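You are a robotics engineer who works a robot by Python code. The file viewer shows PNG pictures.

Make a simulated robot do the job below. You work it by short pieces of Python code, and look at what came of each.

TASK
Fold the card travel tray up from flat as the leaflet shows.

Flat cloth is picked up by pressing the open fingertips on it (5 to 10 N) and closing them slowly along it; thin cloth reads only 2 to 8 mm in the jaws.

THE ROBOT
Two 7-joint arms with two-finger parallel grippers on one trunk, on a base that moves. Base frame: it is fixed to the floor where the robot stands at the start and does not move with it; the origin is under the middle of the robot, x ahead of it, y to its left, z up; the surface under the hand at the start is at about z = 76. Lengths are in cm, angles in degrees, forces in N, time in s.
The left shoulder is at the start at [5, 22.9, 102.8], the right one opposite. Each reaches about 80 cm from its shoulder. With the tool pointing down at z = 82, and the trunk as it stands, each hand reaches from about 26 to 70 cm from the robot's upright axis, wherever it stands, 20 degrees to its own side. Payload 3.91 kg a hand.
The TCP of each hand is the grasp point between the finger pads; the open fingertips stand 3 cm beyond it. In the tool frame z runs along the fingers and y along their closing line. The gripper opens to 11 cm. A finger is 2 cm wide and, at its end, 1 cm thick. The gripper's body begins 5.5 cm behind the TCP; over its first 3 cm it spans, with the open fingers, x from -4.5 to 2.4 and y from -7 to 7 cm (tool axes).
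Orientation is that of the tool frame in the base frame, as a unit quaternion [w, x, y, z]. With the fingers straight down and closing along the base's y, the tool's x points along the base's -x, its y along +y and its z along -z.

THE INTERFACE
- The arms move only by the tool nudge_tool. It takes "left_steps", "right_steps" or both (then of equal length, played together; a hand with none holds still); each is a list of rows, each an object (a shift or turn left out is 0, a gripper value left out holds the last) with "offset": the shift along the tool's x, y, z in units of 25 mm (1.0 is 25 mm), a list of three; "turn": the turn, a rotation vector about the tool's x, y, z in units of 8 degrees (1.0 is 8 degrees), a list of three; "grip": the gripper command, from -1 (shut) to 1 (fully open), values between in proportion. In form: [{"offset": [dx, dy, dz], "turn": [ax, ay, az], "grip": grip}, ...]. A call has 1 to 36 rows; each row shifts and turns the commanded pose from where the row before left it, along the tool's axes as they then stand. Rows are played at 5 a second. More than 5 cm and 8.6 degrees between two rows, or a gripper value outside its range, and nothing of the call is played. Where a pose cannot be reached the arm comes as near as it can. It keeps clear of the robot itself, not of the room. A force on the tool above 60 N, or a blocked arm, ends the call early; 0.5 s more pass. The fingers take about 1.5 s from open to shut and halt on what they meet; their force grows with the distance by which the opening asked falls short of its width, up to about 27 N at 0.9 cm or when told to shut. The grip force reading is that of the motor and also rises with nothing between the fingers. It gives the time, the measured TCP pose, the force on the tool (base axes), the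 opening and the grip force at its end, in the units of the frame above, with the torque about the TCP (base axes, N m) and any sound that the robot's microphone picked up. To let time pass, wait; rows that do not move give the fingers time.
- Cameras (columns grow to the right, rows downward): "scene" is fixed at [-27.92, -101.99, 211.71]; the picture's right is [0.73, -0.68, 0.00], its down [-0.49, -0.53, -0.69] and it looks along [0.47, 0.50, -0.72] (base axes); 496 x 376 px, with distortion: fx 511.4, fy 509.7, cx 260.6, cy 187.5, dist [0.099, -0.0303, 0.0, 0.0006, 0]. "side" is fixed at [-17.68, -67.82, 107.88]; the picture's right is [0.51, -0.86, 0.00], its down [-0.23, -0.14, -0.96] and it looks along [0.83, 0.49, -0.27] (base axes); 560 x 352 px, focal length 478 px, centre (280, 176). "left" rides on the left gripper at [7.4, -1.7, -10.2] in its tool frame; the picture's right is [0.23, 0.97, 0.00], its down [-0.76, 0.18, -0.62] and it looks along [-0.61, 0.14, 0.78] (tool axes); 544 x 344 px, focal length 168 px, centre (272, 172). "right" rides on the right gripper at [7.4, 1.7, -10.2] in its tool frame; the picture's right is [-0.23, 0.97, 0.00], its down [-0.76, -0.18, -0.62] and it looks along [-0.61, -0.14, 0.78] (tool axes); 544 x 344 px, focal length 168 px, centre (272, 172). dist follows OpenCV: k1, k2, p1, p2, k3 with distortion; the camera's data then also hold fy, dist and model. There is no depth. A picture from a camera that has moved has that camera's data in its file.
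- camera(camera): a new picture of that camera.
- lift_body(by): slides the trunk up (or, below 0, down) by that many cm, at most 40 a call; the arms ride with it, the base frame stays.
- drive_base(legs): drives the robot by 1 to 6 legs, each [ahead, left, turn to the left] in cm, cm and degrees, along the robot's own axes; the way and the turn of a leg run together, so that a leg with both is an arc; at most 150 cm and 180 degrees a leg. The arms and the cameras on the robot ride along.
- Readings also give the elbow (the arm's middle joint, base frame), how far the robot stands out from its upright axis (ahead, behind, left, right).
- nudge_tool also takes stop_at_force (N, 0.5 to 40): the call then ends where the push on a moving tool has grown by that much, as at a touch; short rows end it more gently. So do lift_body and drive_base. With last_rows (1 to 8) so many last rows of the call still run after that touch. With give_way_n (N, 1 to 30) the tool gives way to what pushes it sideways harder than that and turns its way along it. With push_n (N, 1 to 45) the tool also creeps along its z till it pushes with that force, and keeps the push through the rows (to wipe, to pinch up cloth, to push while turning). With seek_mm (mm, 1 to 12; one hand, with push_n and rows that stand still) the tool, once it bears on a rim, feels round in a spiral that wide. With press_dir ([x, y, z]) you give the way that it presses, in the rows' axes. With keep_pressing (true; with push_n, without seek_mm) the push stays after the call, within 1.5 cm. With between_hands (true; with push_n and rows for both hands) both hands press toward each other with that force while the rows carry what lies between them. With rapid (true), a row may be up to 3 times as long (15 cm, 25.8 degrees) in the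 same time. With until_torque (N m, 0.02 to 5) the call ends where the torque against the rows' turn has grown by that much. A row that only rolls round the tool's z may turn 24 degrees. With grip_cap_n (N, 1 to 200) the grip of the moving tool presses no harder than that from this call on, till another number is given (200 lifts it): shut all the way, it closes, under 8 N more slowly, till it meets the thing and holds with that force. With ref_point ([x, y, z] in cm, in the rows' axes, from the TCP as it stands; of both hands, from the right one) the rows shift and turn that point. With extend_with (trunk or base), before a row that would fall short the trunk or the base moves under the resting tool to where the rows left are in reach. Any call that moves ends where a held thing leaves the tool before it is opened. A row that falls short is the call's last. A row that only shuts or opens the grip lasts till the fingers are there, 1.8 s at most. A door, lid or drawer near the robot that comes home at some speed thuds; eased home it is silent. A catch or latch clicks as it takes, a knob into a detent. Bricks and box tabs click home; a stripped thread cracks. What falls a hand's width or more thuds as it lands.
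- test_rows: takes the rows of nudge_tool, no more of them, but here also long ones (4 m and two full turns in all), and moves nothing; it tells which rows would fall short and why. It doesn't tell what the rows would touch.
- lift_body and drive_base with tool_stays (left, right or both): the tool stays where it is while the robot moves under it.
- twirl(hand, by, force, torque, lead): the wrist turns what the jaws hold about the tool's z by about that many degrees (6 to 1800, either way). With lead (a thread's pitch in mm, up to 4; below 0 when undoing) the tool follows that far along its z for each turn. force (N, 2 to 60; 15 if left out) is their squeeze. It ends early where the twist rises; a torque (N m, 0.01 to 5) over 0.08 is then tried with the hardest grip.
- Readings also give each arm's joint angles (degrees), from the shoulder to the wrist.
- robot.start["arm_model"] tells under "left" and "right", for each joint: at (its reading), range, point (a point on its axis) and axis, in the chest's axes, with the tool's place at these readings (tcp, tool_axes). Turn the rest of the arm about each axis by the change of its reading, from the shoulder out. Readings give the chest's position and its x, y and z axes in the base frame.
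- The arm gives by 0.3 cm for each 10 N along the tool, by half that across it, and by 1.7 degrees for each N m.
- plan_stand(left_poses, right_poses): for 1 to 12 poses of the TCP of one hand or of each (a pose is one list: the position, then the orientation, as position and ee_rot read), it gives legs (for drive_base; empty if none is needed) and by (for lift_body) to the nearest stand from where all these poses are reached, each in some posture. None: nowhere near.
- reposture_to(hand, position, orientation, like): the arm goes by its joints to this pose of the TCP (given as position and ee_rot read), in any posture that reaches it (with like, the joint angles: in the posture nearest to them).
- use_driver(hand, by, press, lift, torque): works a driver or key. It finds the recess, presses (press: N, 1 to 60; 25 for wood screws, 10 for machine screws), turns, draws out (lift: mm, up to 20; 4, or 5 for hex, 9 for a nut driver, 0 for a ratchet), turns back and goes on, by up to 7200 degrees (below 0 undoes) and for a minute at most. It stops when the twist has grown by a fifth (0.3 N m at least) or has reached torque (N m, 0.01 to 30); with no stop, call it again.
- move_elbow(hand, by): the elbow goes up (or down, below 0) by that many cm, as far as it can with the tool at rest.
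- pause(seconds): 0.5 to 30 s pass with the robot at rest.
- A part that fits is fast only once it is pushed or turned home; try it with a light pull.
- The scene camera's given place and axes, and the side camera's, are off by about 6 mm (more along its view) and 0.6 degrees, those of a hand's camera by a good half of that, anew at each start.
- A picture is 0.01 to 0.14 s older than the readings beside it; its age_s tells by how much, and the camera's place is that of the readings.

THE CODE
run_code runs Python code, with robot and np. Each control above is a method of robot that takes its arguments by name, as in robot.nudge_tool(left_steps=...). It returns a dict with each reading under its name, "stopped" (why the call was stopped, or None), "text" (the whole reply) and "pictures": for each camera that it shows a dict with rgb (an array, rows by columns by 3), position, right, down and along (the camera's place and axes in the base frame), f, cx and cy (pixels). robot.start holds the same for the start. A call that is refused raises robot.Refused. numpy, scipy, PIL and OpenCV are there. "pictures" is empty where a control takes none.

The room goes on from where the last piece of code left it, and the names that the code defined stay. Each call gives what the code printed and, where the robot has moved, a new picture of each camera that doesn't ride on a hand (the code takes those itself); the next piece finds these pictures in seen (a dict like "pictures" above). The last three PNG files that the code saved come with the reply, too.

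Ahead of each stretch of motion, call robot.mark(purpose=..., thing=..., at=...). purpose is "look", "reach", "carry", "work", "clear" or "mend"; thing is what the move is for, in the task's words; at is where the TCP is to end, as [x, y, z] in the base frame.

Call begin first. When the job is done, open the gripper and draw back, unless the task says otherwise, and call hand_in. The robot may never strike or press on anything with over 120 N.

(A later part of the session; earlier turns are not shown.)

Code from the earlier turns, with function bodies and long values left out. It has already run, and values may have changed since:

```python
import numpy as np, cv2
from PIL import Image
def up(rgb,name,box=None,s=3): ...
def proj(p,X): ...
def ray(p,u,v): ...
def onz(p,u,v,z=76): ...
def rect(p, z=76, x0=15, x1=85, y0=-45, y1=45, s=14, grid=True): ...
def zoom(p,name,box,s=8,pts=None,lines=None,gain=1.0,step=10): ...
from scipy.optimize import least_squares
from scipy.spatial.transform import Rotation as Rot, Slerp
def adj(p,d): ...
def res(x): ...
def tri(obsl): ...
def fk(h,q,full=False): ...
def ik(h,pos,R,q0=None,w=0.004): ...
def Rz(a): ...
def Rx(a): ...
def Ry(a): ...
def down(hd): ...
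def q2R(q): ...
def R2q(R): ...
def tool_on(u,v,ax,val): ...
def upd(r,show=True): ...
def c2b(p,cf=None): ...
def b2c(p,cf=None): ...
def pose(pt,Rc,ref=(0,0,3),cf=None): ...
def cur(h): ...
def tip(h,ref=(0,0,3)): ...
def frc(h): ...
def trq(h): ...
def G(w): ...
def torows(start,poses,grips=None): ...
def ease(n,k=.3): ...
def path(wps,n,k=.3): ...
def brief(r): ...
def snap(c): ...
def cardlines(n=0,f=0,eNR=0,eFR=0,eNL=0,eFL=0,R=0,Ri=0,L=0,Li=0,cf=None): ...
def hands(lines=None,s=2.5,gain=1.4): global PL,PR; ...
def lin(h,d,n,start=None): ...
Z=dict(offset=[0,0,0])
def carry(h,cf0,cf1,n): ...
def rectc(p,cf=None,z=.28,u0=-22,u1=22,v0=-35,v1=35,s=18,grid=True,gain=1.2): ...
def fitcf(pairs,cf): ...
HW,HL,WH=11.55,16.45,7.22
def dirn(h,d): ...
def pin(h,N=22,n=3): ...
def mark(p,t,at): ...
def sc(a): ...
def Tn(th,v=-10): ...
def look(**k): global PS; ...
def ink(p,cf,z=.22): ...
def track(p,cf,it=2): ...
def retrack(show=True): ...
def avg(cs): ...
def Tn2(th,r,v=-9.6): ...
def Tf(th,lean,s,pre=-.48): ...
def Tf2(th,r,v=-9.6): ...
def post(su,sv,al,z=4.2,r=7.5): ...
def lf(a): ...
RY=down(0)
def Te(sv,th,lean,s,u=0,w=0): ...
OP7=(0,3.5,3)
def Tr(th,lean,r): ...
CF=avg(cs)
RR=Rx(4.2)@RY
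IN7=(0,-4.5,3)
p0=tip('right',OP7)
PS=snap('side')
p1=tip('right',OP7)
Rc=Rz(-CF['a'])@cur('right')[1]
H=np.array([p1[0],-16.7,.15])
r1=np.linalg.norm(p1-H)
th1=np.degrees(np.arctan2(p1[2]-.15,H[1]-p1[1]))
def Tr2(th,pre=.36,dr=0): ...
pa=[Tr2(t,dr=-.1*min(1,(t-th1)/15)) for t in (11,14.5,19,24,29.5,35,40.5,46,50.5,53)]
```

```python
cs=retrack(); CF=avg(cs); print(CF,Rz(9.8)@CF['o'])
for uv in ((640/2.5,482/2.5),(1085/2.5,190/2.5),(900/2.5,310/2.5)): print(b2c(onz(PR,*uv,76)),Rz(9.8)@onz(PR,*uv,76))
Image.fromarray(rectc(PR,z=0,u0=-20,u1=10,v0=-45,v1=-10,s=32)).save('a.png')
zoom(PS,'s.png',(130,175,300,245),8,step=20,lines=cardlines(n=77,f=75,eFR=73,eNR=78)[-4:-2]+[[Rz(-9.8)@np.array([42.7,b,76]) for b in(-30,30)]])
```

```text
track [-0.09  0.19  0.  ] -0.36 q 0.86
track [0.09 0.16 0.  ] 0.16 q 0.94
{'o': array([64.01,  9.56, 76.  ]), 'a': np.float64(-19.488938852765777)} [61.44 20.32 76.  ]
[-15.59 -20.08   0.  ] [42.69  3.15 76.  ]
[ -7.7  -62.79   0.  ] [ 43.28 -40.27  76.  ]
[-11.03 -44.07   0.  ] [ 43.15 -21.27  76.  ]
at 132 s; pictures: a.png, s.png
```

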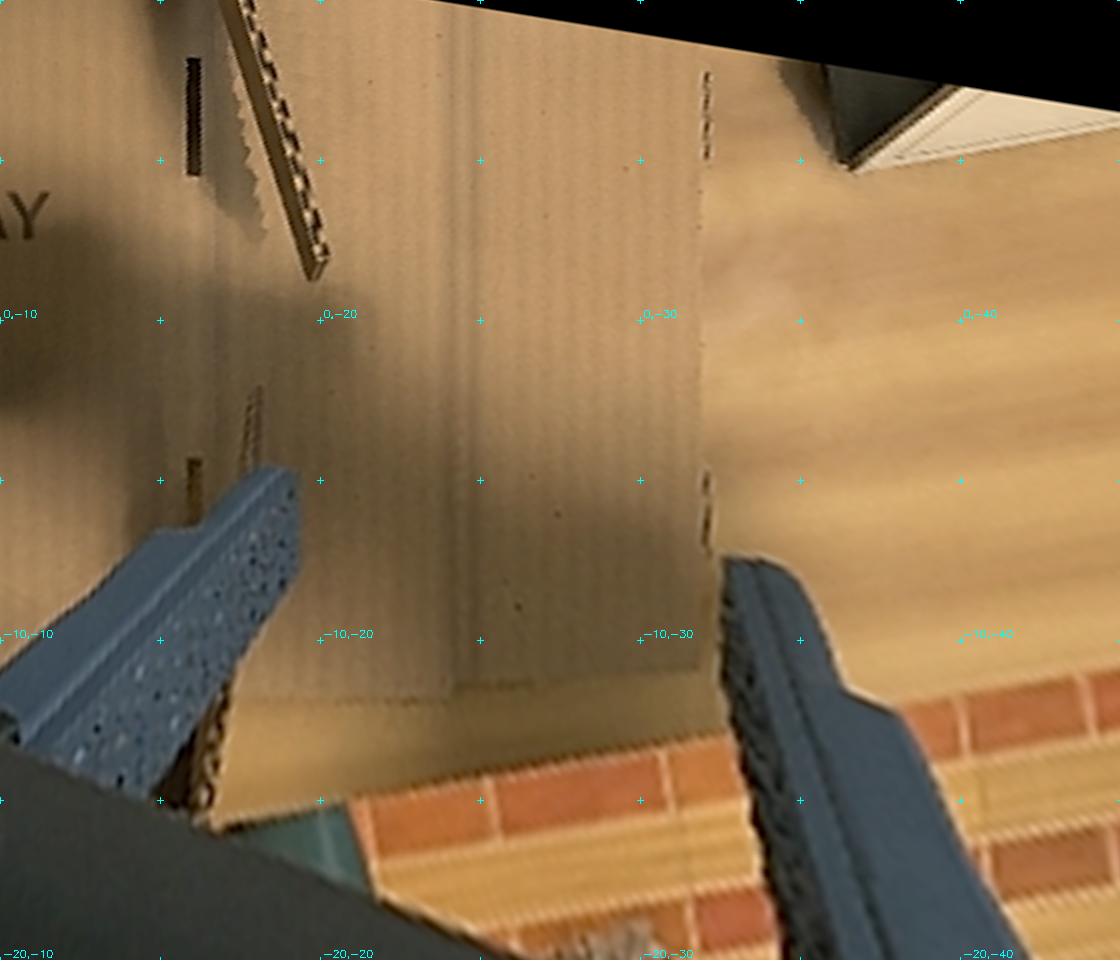

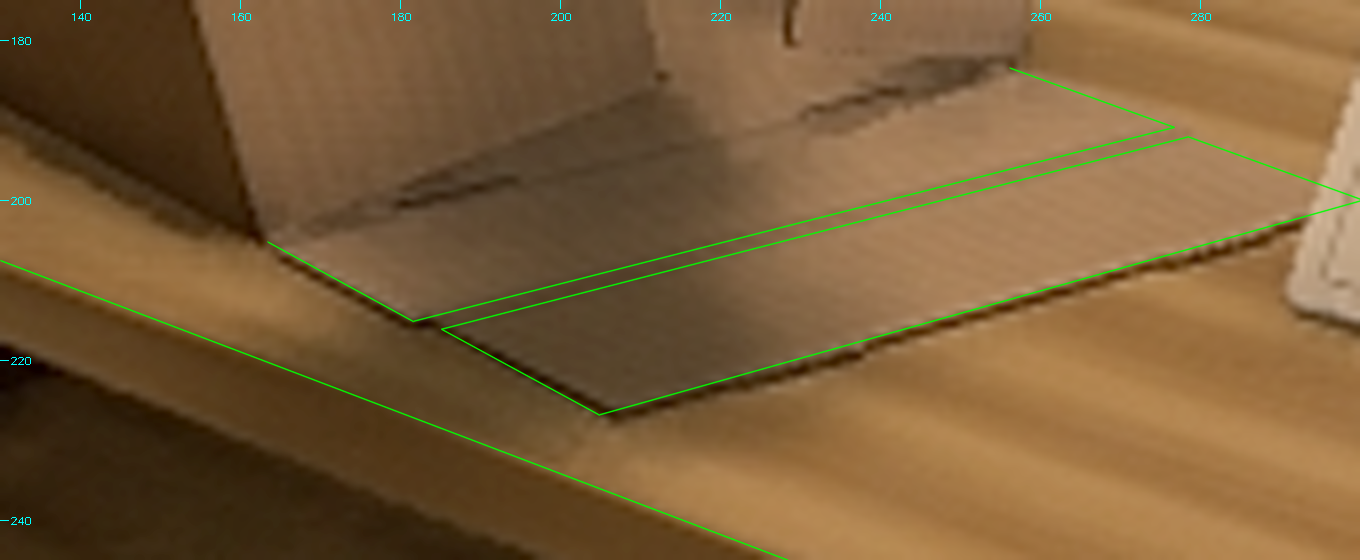

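```python
INR=(0,-1,3); RE=Rx(30)@RY
t0=tip('right')
pr_=path([cur('right'),pose(t0+[-1,-4,.3],Rx(-14)@RY),pose((-10,-32,6),Rx(14)@RY),pose((-15.4,-33.3,1.8),RE,INR)],13,.2)
e=np.diff(np.r_[0,ease(9)])
rl=lin('left',(0,0,.42),3)+[lin('left',(-5.4*k,0,0),1)[0] for k in e]+lin('left',(0,0,-.2),1)
rr=torows(cur('right'),pr_,{1:0.1})
t=robot.test_rows(left_steps=rl,right_steps=rr)['text']; print(t)
if t.startswith('every'):
    mark('mend','card travel tray (slide its right flap over the edge)',pr_[-1][0])
    r=brief(robot.nudge_tool(left_steps=rl,right_steps=rr))
    CFp=CF; CF=dict(o=c2b((-5,0,0)),a=CF['a'])
    hands(); cs=retrack(); CF=cs[0]; print(b2c(CF['o'],CFp),CF['a']-CFp['a'])
    look(n=77,f=75,eFR=73,eNR=78,eNL=80,eFL=80,L=38)
```

```text
every row is in reach
clock: 134.9|left joints allow a turn about the tool's z of: [230.0, -120.0]|right joints allow a turn about the tool's z of: [150.0, -200.0]|stops so far: 2, the hardest at 77 N stopped: None
  left tip [-5.24  9.05  0.36] F [ 3.98  0.14 14.2 ] T [-0.01  0.06  0.06] open 7.0 elb [-21.  32.  34.] q [ 105   24 -117   99  -80   67   61]
  right tip [-15.37 -34.23   1.25] F [-0.41 -0.04 -0.1 ] T [ 0.   -0.01  0.  ] open 0.02 elb [-42. -60.  24.] q [ 104  107 -116  129  -74   68   26]
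track [-0.08 -0.01  0.  ] 0.08 q 0.85
track [-0.08  0.09  0.  ] 0.48 q 0.59
[-5.08 -0.01  0.  ] 0.0756625315752757
at 135 s; pictures: scene, side, l.png, r.png, s.png
```

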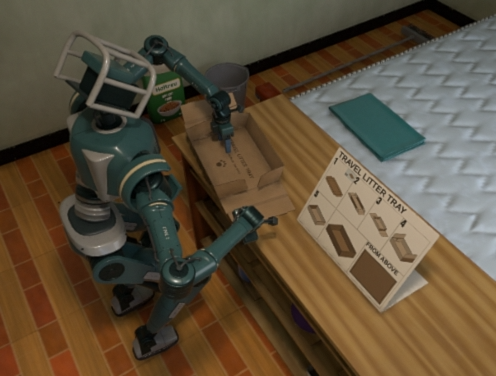

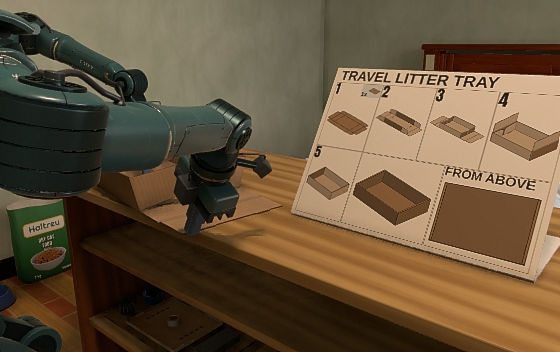

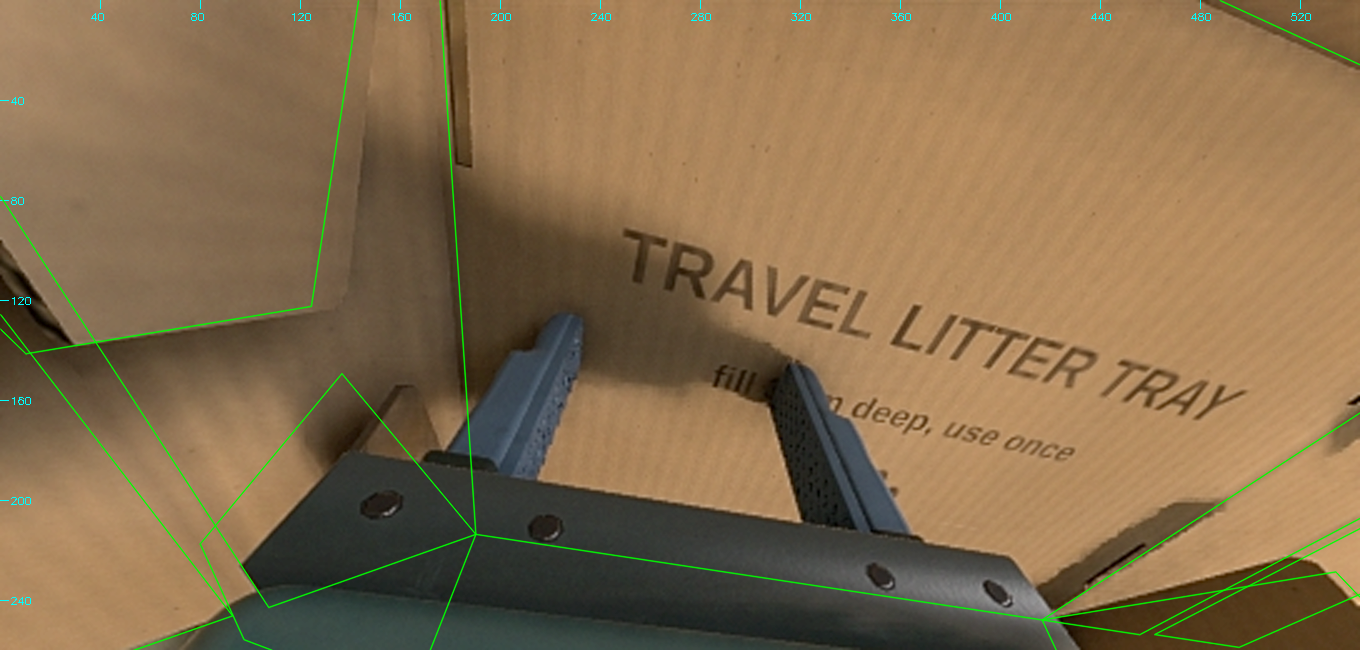

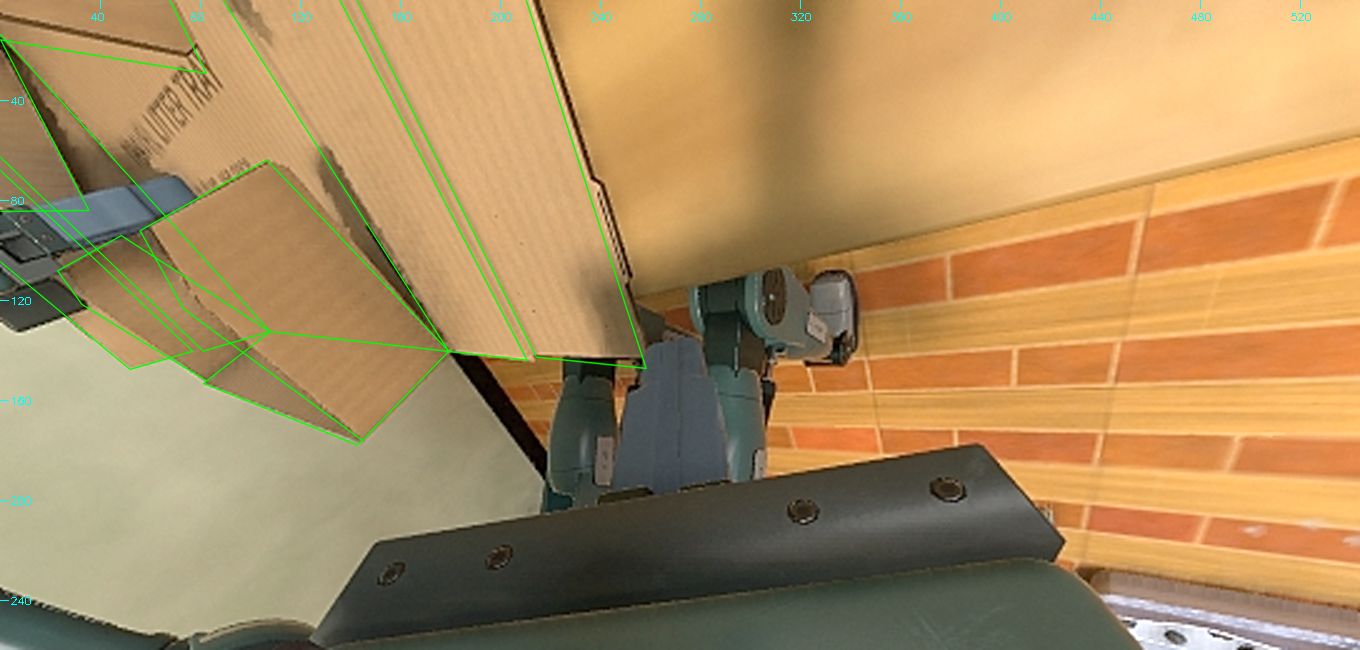

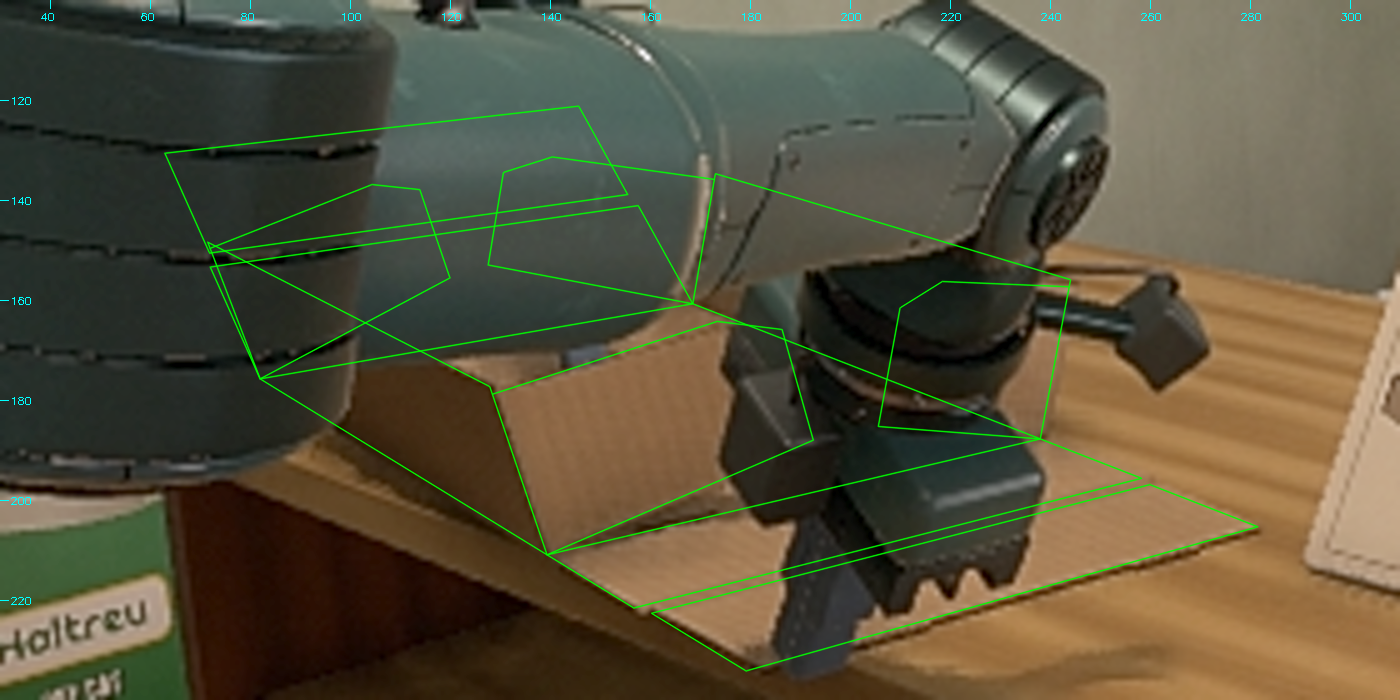

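```python
mark('work','floor of the card travel tray (hold down)',cur('left')[0])
pin('left',18,1)
u0=-10.2
pa=[pose((u0,-32.8,.8),RE,INR),pose((u0,-32,-.7),RE,INR),pose((u0,-31.3,-1.7),RE,INR)]
seq=[(1,30,2,u0,0),(5,32,2,u0,0),(12,35,1.95,u0,0),(21,35,1.9,u0+.2,0),(31,35,1.85,u0+.5,0),(41,35,1.8,u0+.7,0),(52,35,1.9,u0+.9,0),(61,33,2,-8.8,1.4),(69,30,2.1,-7.3,2.8),(77,27,2.1,-5.2,4.2),(84,24,2.1,-3,5.6),(90,21,2,-1.2,7),(93,20,1.9,-.5,7)]
pa+=[Te(-1,*x) for x in seq]
rr=torows(cur('right'),pa,{11:7}); t=robot.test_rows(right_steps=rr)['text']; print(t)
if t.startswith('every'):
    mark('work','right end wall of the card travel tray',pa[-1][0])
    brief(robot.nudge_tool(right_steps=rr)); print(tip('right',IN7))
    hands(); cs=retrack(); CF=cs[0]
    look(n=77,f=75,eFR=90,eNR=90,eNL=80,eFL=80,L=38,R=90,Ri=6)
```

```text
clock: 135.3|left joints allow a turn about the tool's z of: [230.0, -110.0]|stops so far: 2, the hardest at 77 N stopped: None
  left tip [-0.15  9.06  0.36] F [ 4.01  2.47 18.3 ] T [ 0.01  0.04 -0.04] open 7.0 elb [-16.  32.  34.] q [ 105   24 -117   99  -80   67   61]
  right tip [-10.31 -34.18   1.22] F [ 0.   1.8 -0.5] T [-0.   -0.02  0.02] open 0.02 elb [-37. -60.  24.] q [ 104  107 -116  128  -74   68   26]
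every row is in reach
clock: 139.6|right joints allow a turn about the tool's z of: [110.0, -230.0]|stops so far: 2, the hardest at 77 N stopped: None
  left tip [-0.15  9.06  0.36] F [ 3.33 -0.42 16.8 ] T [-0.02  0.05  0.02] open 7.0 elb [-16.  32.  34.] q [ 105   24 -117   99  -80   67   61]
  right tip [ -0.54 -20.49  11.72] F [ 1.3  -0.07  0.  ] T [-0.01 -0.03 -0.02] open 6.94 elb [-17. -53.  32.] q [ 113   66 -106  119  -69   72   60]
[ -0.56 -16.26  13.26]
track [-0.   -0.09  0.  ] 0.41 q 0.89
track [-0.12  3.59  0.  ] -1.91 q 0.23
at 140 s; pictures: scene, side, l.png, r.png, s.png
```

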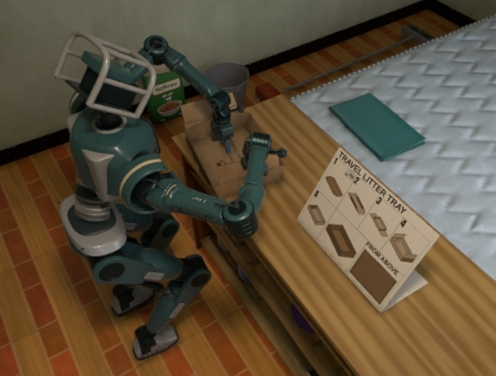

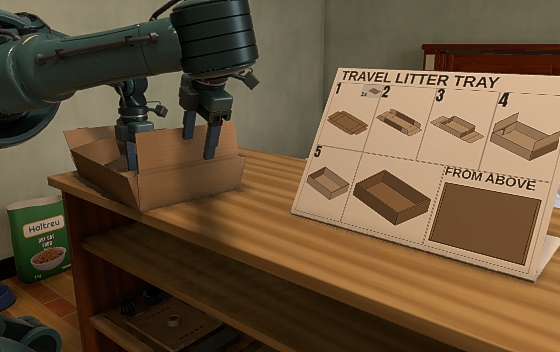

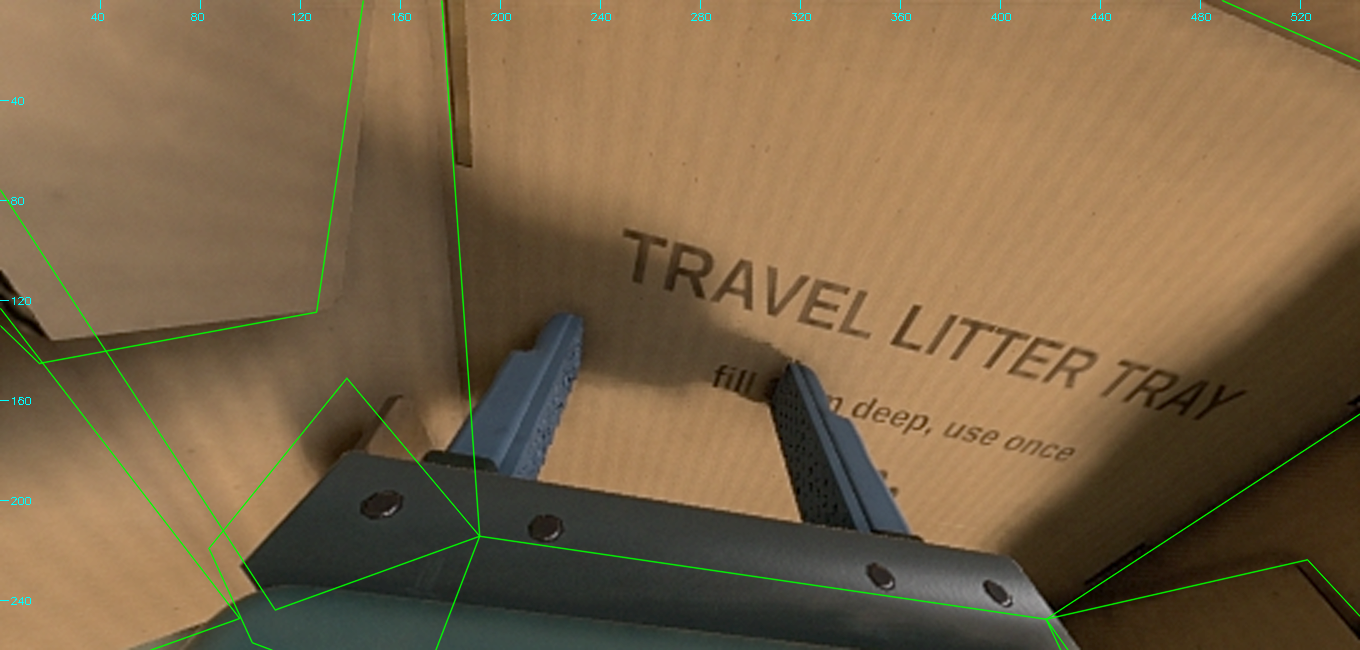

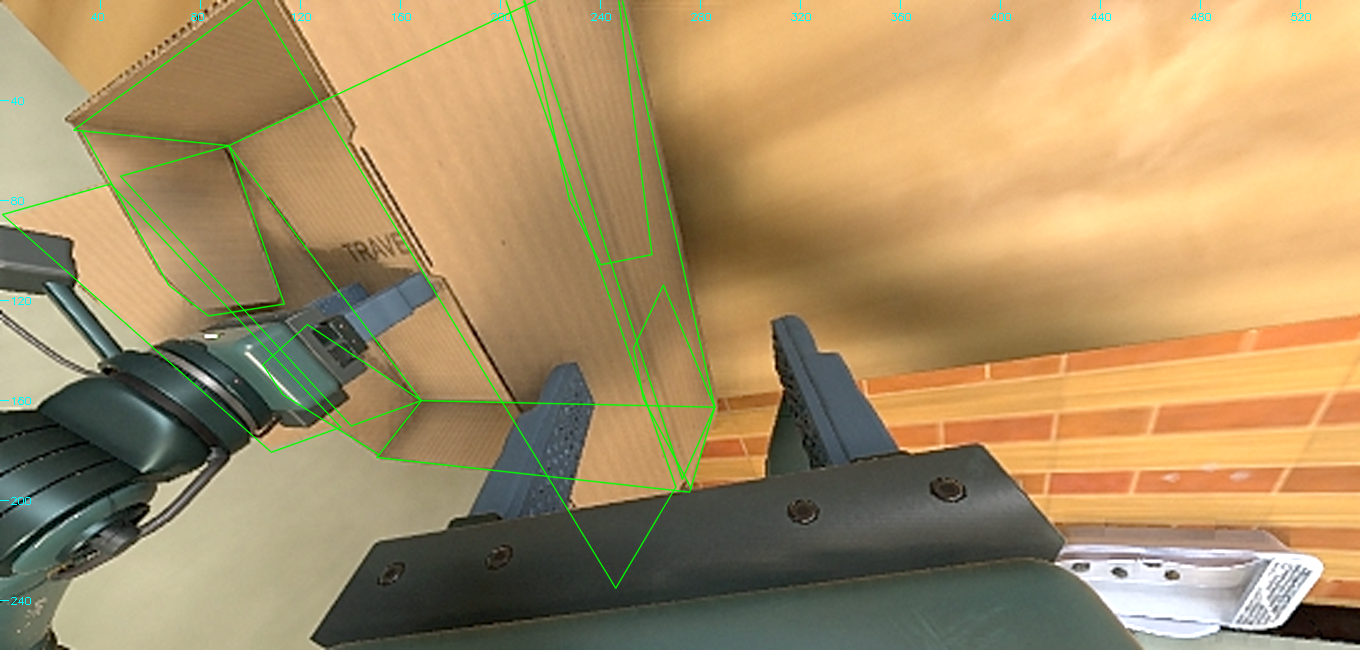

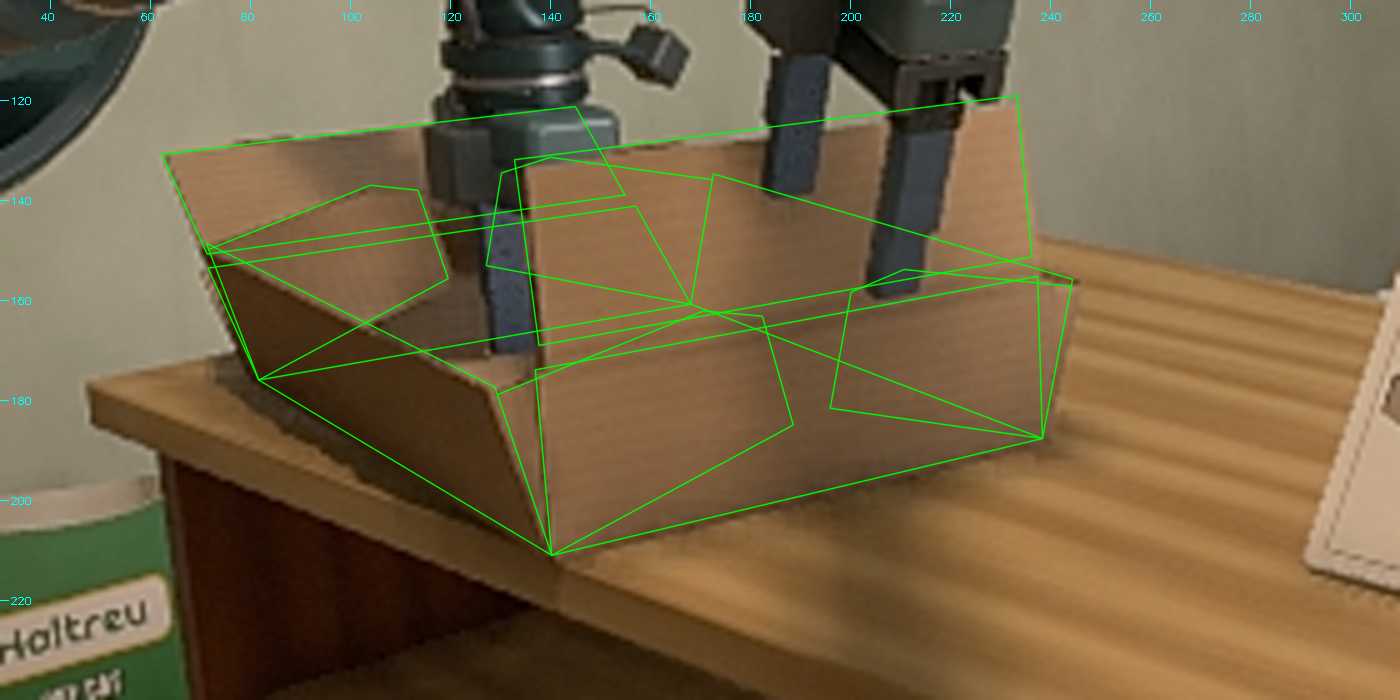

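```python
def Tro(sv,psi,r,lean,u=0,w=7,edge=1):
    s_,c_=sc(psi); p=np.array([u,sv*16.45,7.45])+r*np.array([0,-sv*s_,c_])+.5*np.array([0,sv*c_,s_])
    return pose(p,Rx(-sv*lean)@RY,(0,sv*(w/2+edge),3))
seq=[(12,5.85,19),(22,5.85,17),(35,5.85,14.5),(49,5.9,11.5),(62,5.95,8.5),(73,6.0,6),(81,6.1,4),(85,6.1,3)]
pa=[Tro(-1,*x) for x in seq]
mark('work','right inner wall of the card travel tray',pa[-1][0])
brief(robot.nudge_tool(right_steps=torows(cur('right'),pa))); print(tip('right',IN7))
look(n=84,f=84,eFR=90,eNR=90,eNL=80,eFL=80,L=38,R=90,Ri=85)
zoom(PL,'l.png',(400,150,544,344),5,gain=2.2); zoom(PS,'s.png',(90,120,270,230),7,step=20,gain=1.2)
```

```text
clock: 141.5|right joints allow a turn about the tool's z of: [100.0, -250.0]|stops so far: 2, the hardest at 77 N stopped: None
  left tip [-0.09  9.15  0.36] F [ 2.47 -0.1  18.3 ] T [0.02 0.06 0.04] open 7.0 elb [-16.  32.  34.] q [ 105   24 -117   99  -80   67   61]
  right tip [ -0.02 -14.99   8.55] F [-0.71 -1.62  6.3 ] T [0.24 0.07 0.03] open 6.94 elb [ -9. -45.  35.] q [ 112   44 -109  113  -76   77   75]
[ -0.03 -10.5    8.84]
at 142 s; pictures: scene, side, r.png, l.png, s.png
```

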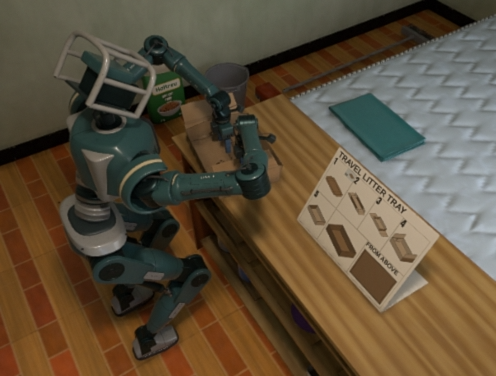

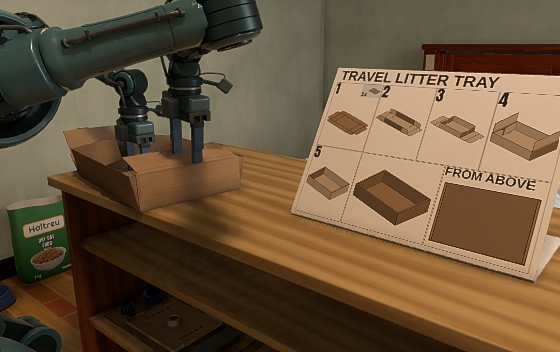

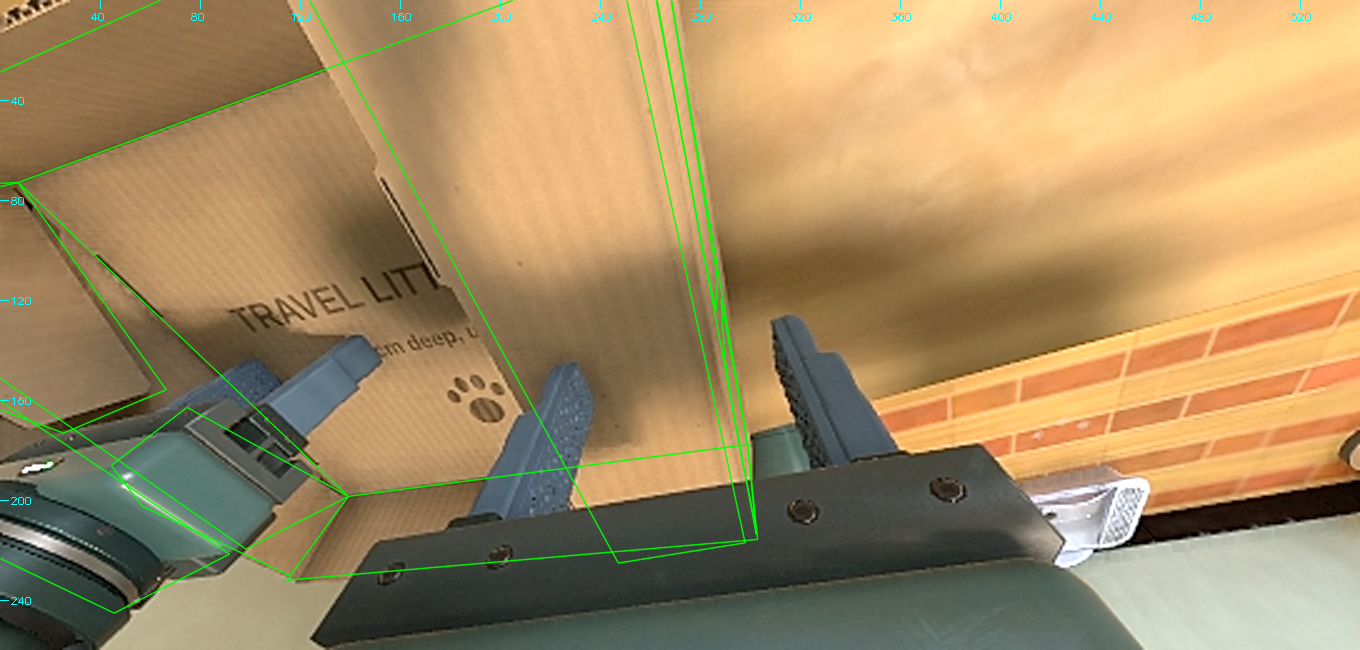

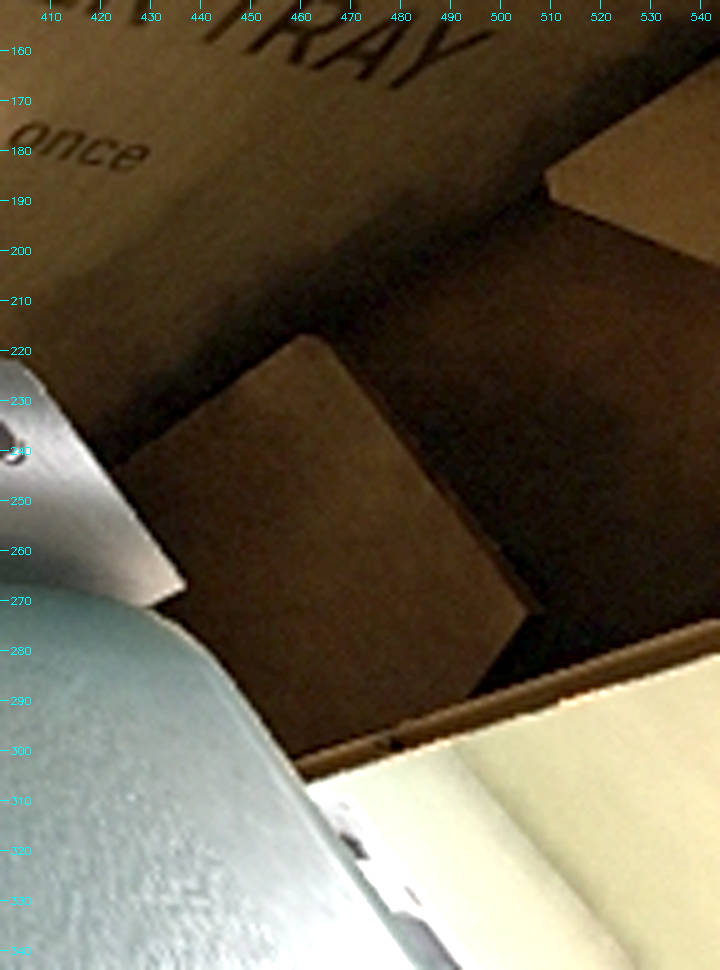

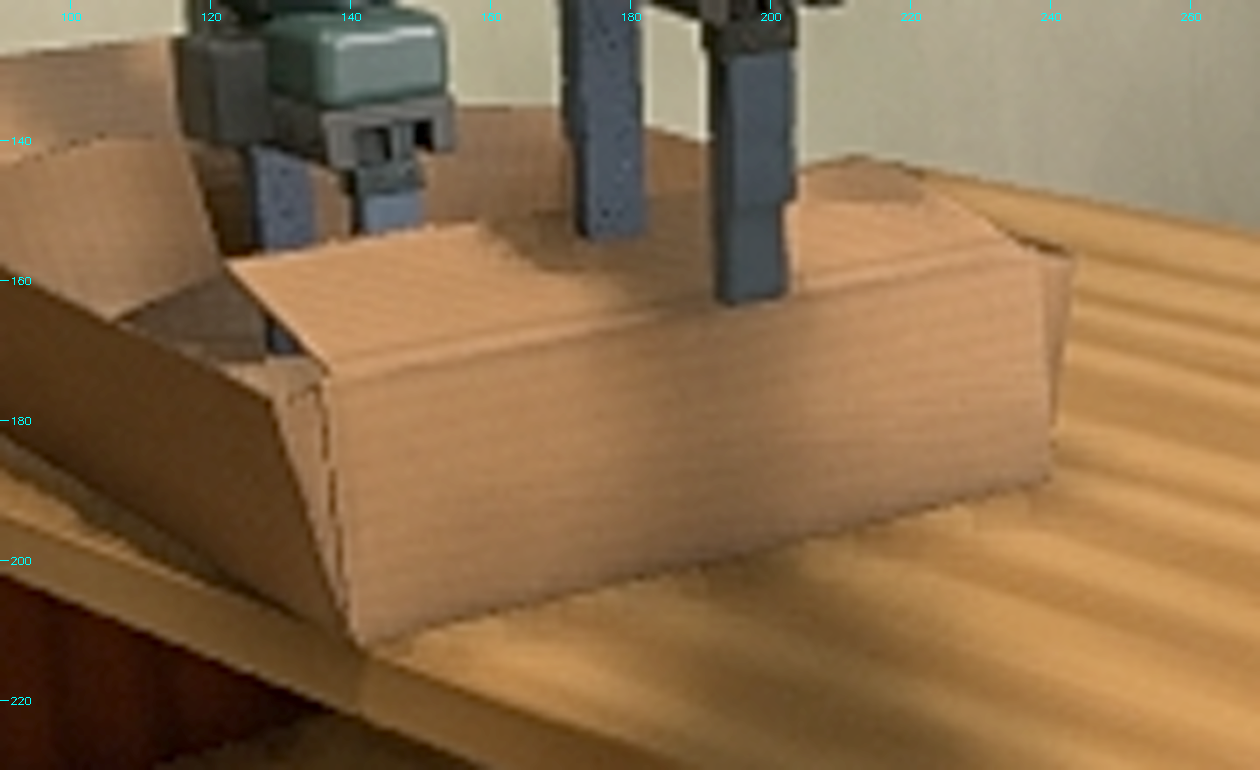

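```python
def earpt(su,sv,a,e,g_,h_):
    s,c=sc(a); d=np.array([su*c,0,s]); nn=np.array([-su*s,0,c]); s2,c2=sc(e)
    return np.array([su*HW,sv*HL,.3])+g_*(np.array([0,sv*c2,0])+s2*nn)+h_*d
def fitear(p,su,sv,obs_):
    s=least_squares(lambda x:np.concatenate([proj(p,c2b(earpt(su,sv,x[0],x[1],*k)))-uv for k,uv in obs_]),[78,92]); print(s.x,s.fun); return s.x
fitear(PL,-1,-1,[((11,.5),(461,217)),((11,5.3),(506,272))]); fitear(PL,1,-1,[((11,.5),(509,185))])
print(b2c(tri([(PS,(90+228/7,120+262/7)),(snap('scene'),proj(snap('scene'),c2b((-10.9,-9.2,9))))])))
for uv in ((90+228/7,120+262/7),(90+328/7,120+368/7),(90+327/7,120+385/7)):
    o=b2c(PS['position']); d=ray(PS,*uv)@Rz(CF['a']); 
    for uu in (-10.9,-11.3,-11.75): print(uu,o+d*(uu-o[0])/d[0])
```

```text
[ 79.02 117.46] [ 2.17  0.43 -1.68 -0.94]
[100.02  77.53] [-0. -0.]
[-11.19  -9.71   9.58]
-10.9 [-10.9   -8.6    9.35]
-11.3 [-11.3   -9.61   9.59]
-11.75 [-11.75 -10.75   9.87]
-10.9 [-10.9  -14.92   7.52]
-11.3 [-11.3  -15.86   7.78]
-11.75 [-11.75 -16.92   8.08]
-10.9 [-10.9  -14.75   7.  ]
-11.3 [-11.3  -15.69   7.27]
-11.75 [-11.75 -16.76   7.58]
at 142 s; pictures: none, as the robot has not moved
```

```python
def earl(su,sv,a,e): return c2b(np.array([earpt(su,sv,a,e,*k) for k in((0,0),(11,.5),(11,5.2),(8.8,6.3),(0,6.8),(0,0))]))
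ims=[zoom(PL,None,(400,130,544,344),3,gain=2.4,step=20,lines=[earl(-1,-1,77,e),earl(1,-1,74,e),c2b(np.array([(-HW,-16.7,.3),(HW,-16.7,.3)]))]) for e in(92,105,117)]
Image.fromarray(np.hstack(ims)).save('l.png')
```

```text
at 142 s; pictures: l.png
```

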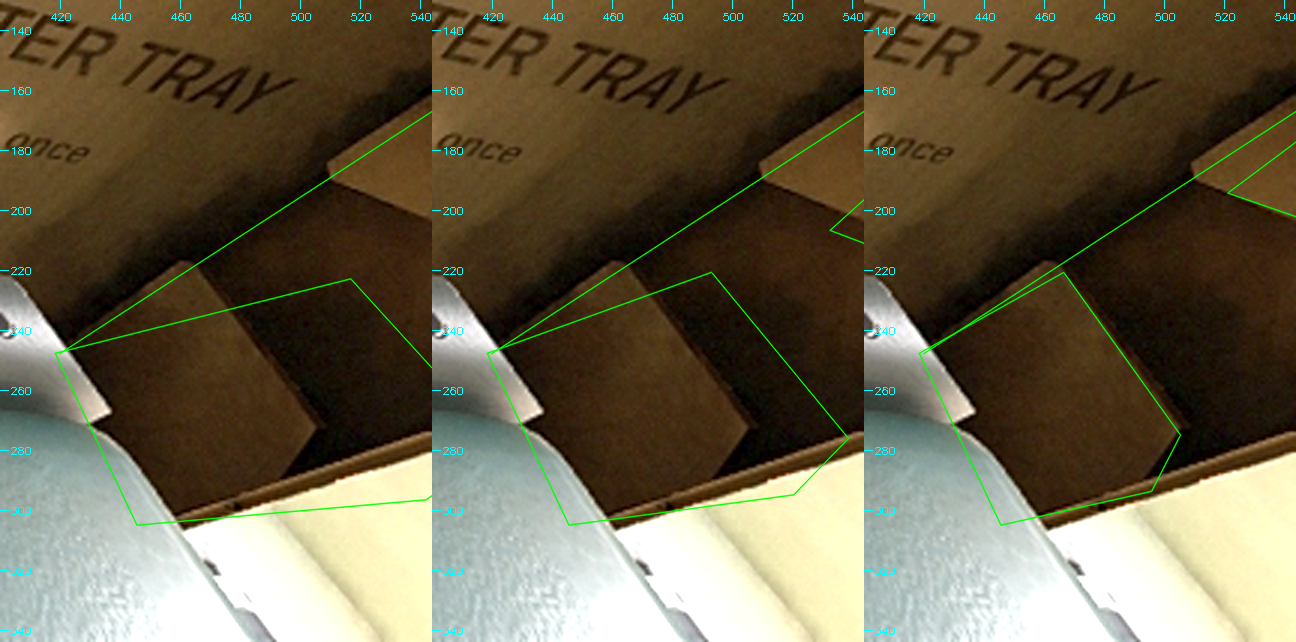

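```python
IP7=(0,-3.5,3); p0=tip('right',IP7); print(p0)
pa=[pose(p0+d,Rx(l)@RY,IP7) for d,l in (((0,-.05,-.1),9),((0,-.2,-.22),15),((0,-.6,-.4),16),((0,-1.05,-.6),15),((0,-1.35,-.75),14))]
mark('work','right inner wall of the card travel tray',pa[-1][0])
brief(robot.nudge_tool(right_steps=torows(cur('right'),pa))); print(tip('right',IP7))
def chk(es=(92,105,117),a=(79,77)):
    global PS
    hands(); PS=snap('side'); zoom(PS,'s.png',(90,120,270,230),7,step=20,gain=1.2)
    ims=[zoom(PL,None,(400,130,544,344),3,gain=2.4,step=20,lines=[earl(-1,-1,a[0],e),earl(1,-1,a[1],e),c2b(np.array([(-HW,-16.7,.3),(HW,-16.7,.3)]))] if e else None) for e in es]
    Image.fromarray(np.hstack(ims)).save('l.png')
chk((0,92,105))
```

```text
[ -0.03 -11.5    8.78]
clock: 142.8|right joints allow a turn about the tool's z of: [100.0, -240.0]|stops so far: 2, the hardest at 77 N stopped: None
  left tip [-0.09  9.15  0.36] F [ 3.61 -0.66 18.1 ] T [0.01 0.04 0.07] open 7.0 elb [-16.  32.  33.] q [ 105   24 -117   99  -80   67   61]
  right tip [ -0.1  -16.     7.26] F [-0.64  1.26  5.9 ] T [0.31 0.02 0.07] open 6.98 elb [-12. -49.  33.] q [ 109   53 -110  116  -76   68   69]
[ -0.09 -12.61   8.11]
at 143 s; pictures: scene, side, r.png, s.png, l.png
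```

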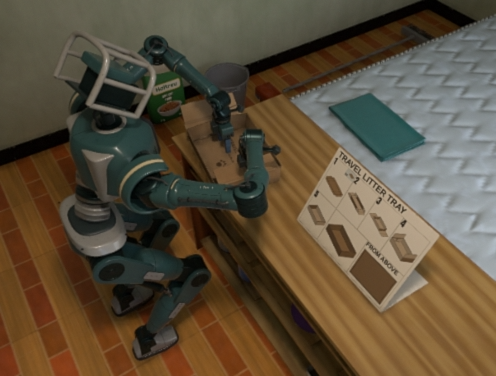

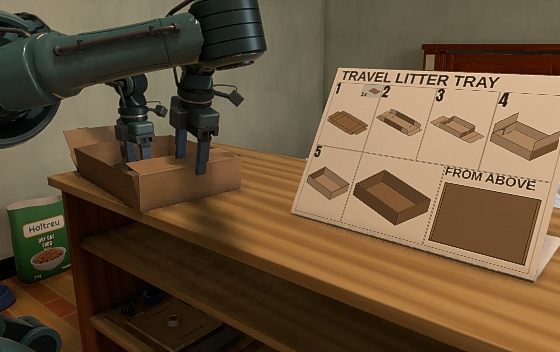

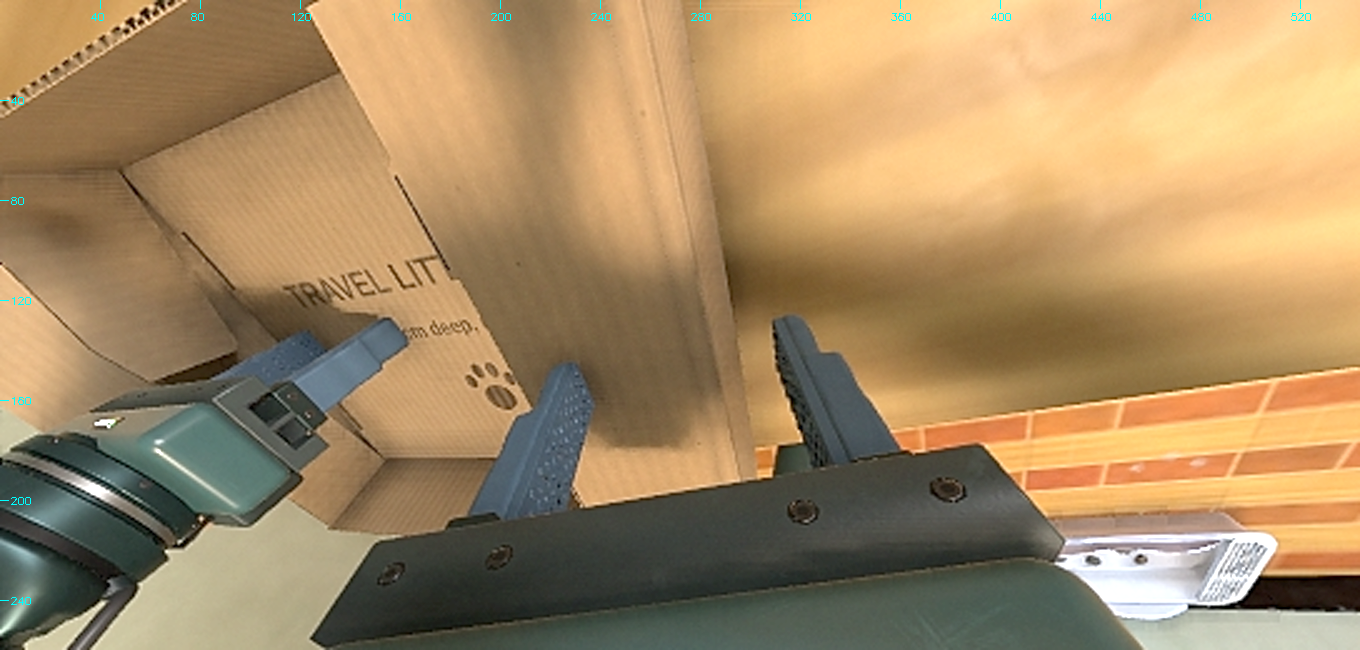

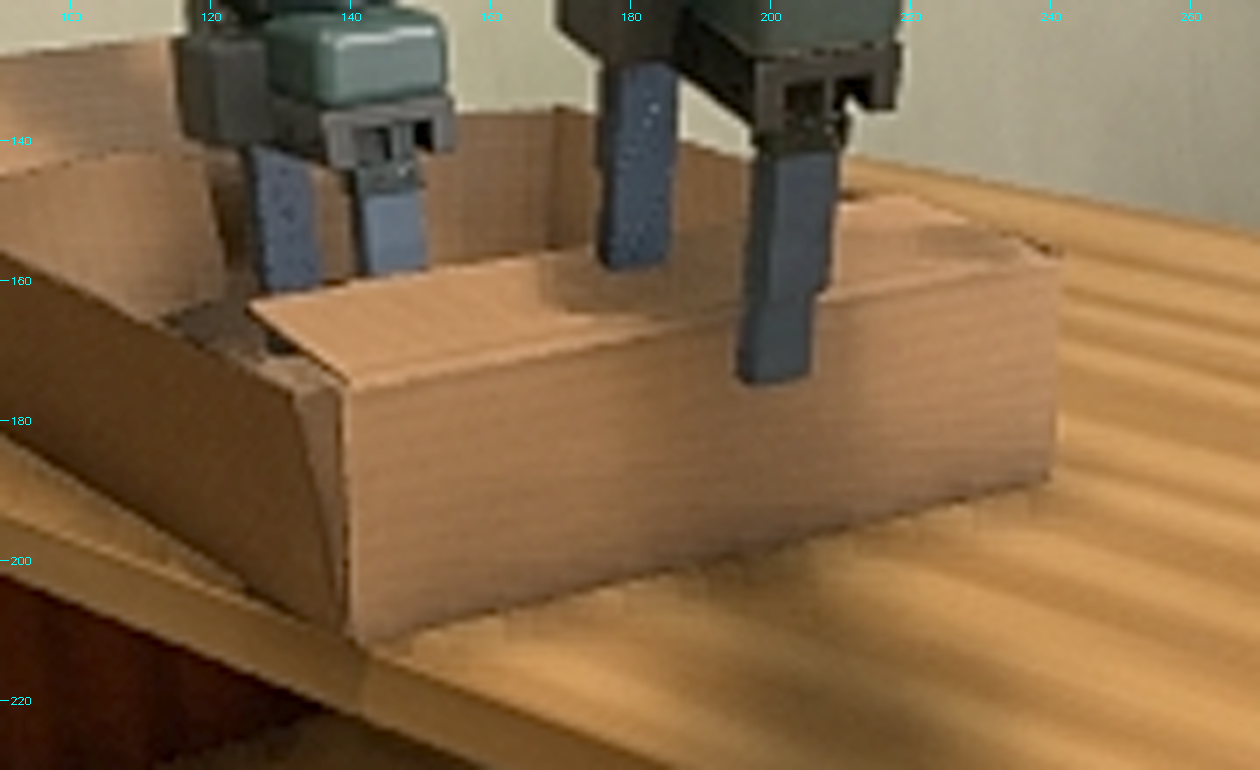

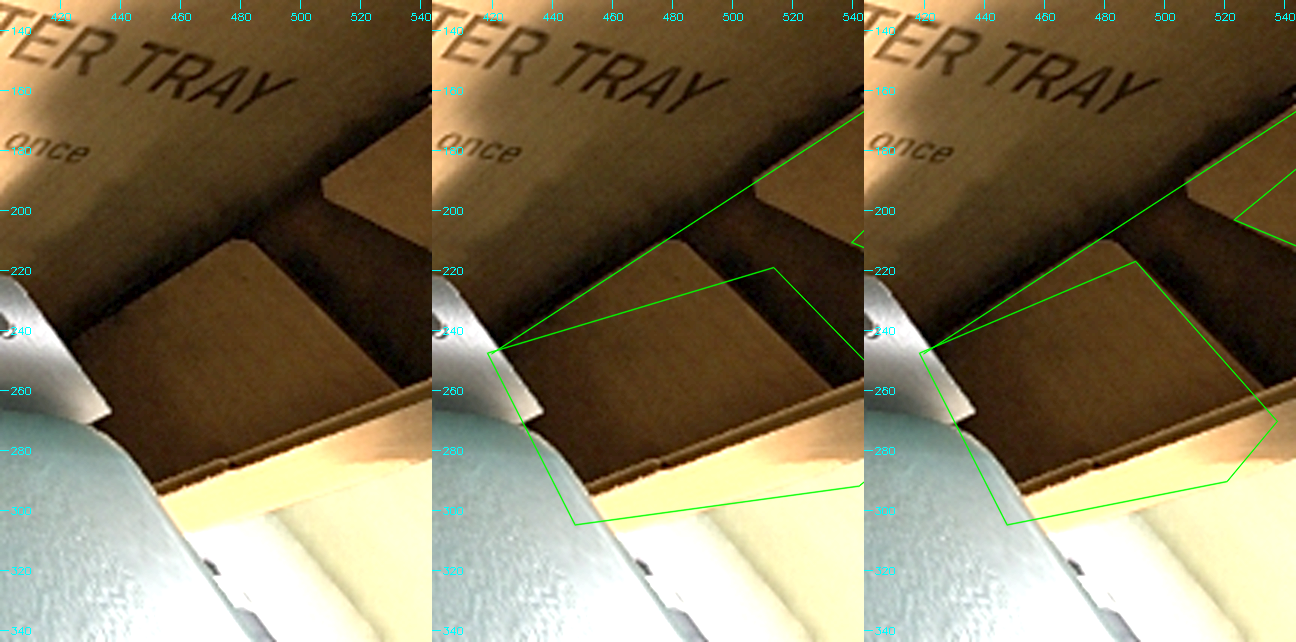

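```python
import inspect
print(CF)
for c in ['left','right']:
    r=robot.camera(camera=c)
    from PIL import Image
    im=Image.fromarray(np.asarray(r['pictures'][c]['rgb']).astype('uint8'))
    im.resize((im.width*2,im.height*2),Image.LANCZOS).save(f'/tmp/n_{c}.png')
r=robot.camera(camera='side')
im=Image.fromarray(np.asarray(r['pictures']['side']['rgb']).astype('uint8'))
im.resize((im.width*2,im.height*2),Image.LANCZOS).save(f'/tmp/n_side.png')
```

```text
{'o': array([59.18, 11.17, 76.  ]), 'a': np.float64(-19.00340616883297)}
at 143 s; pictures: n_left.png, n_right.png, n_side.png
```

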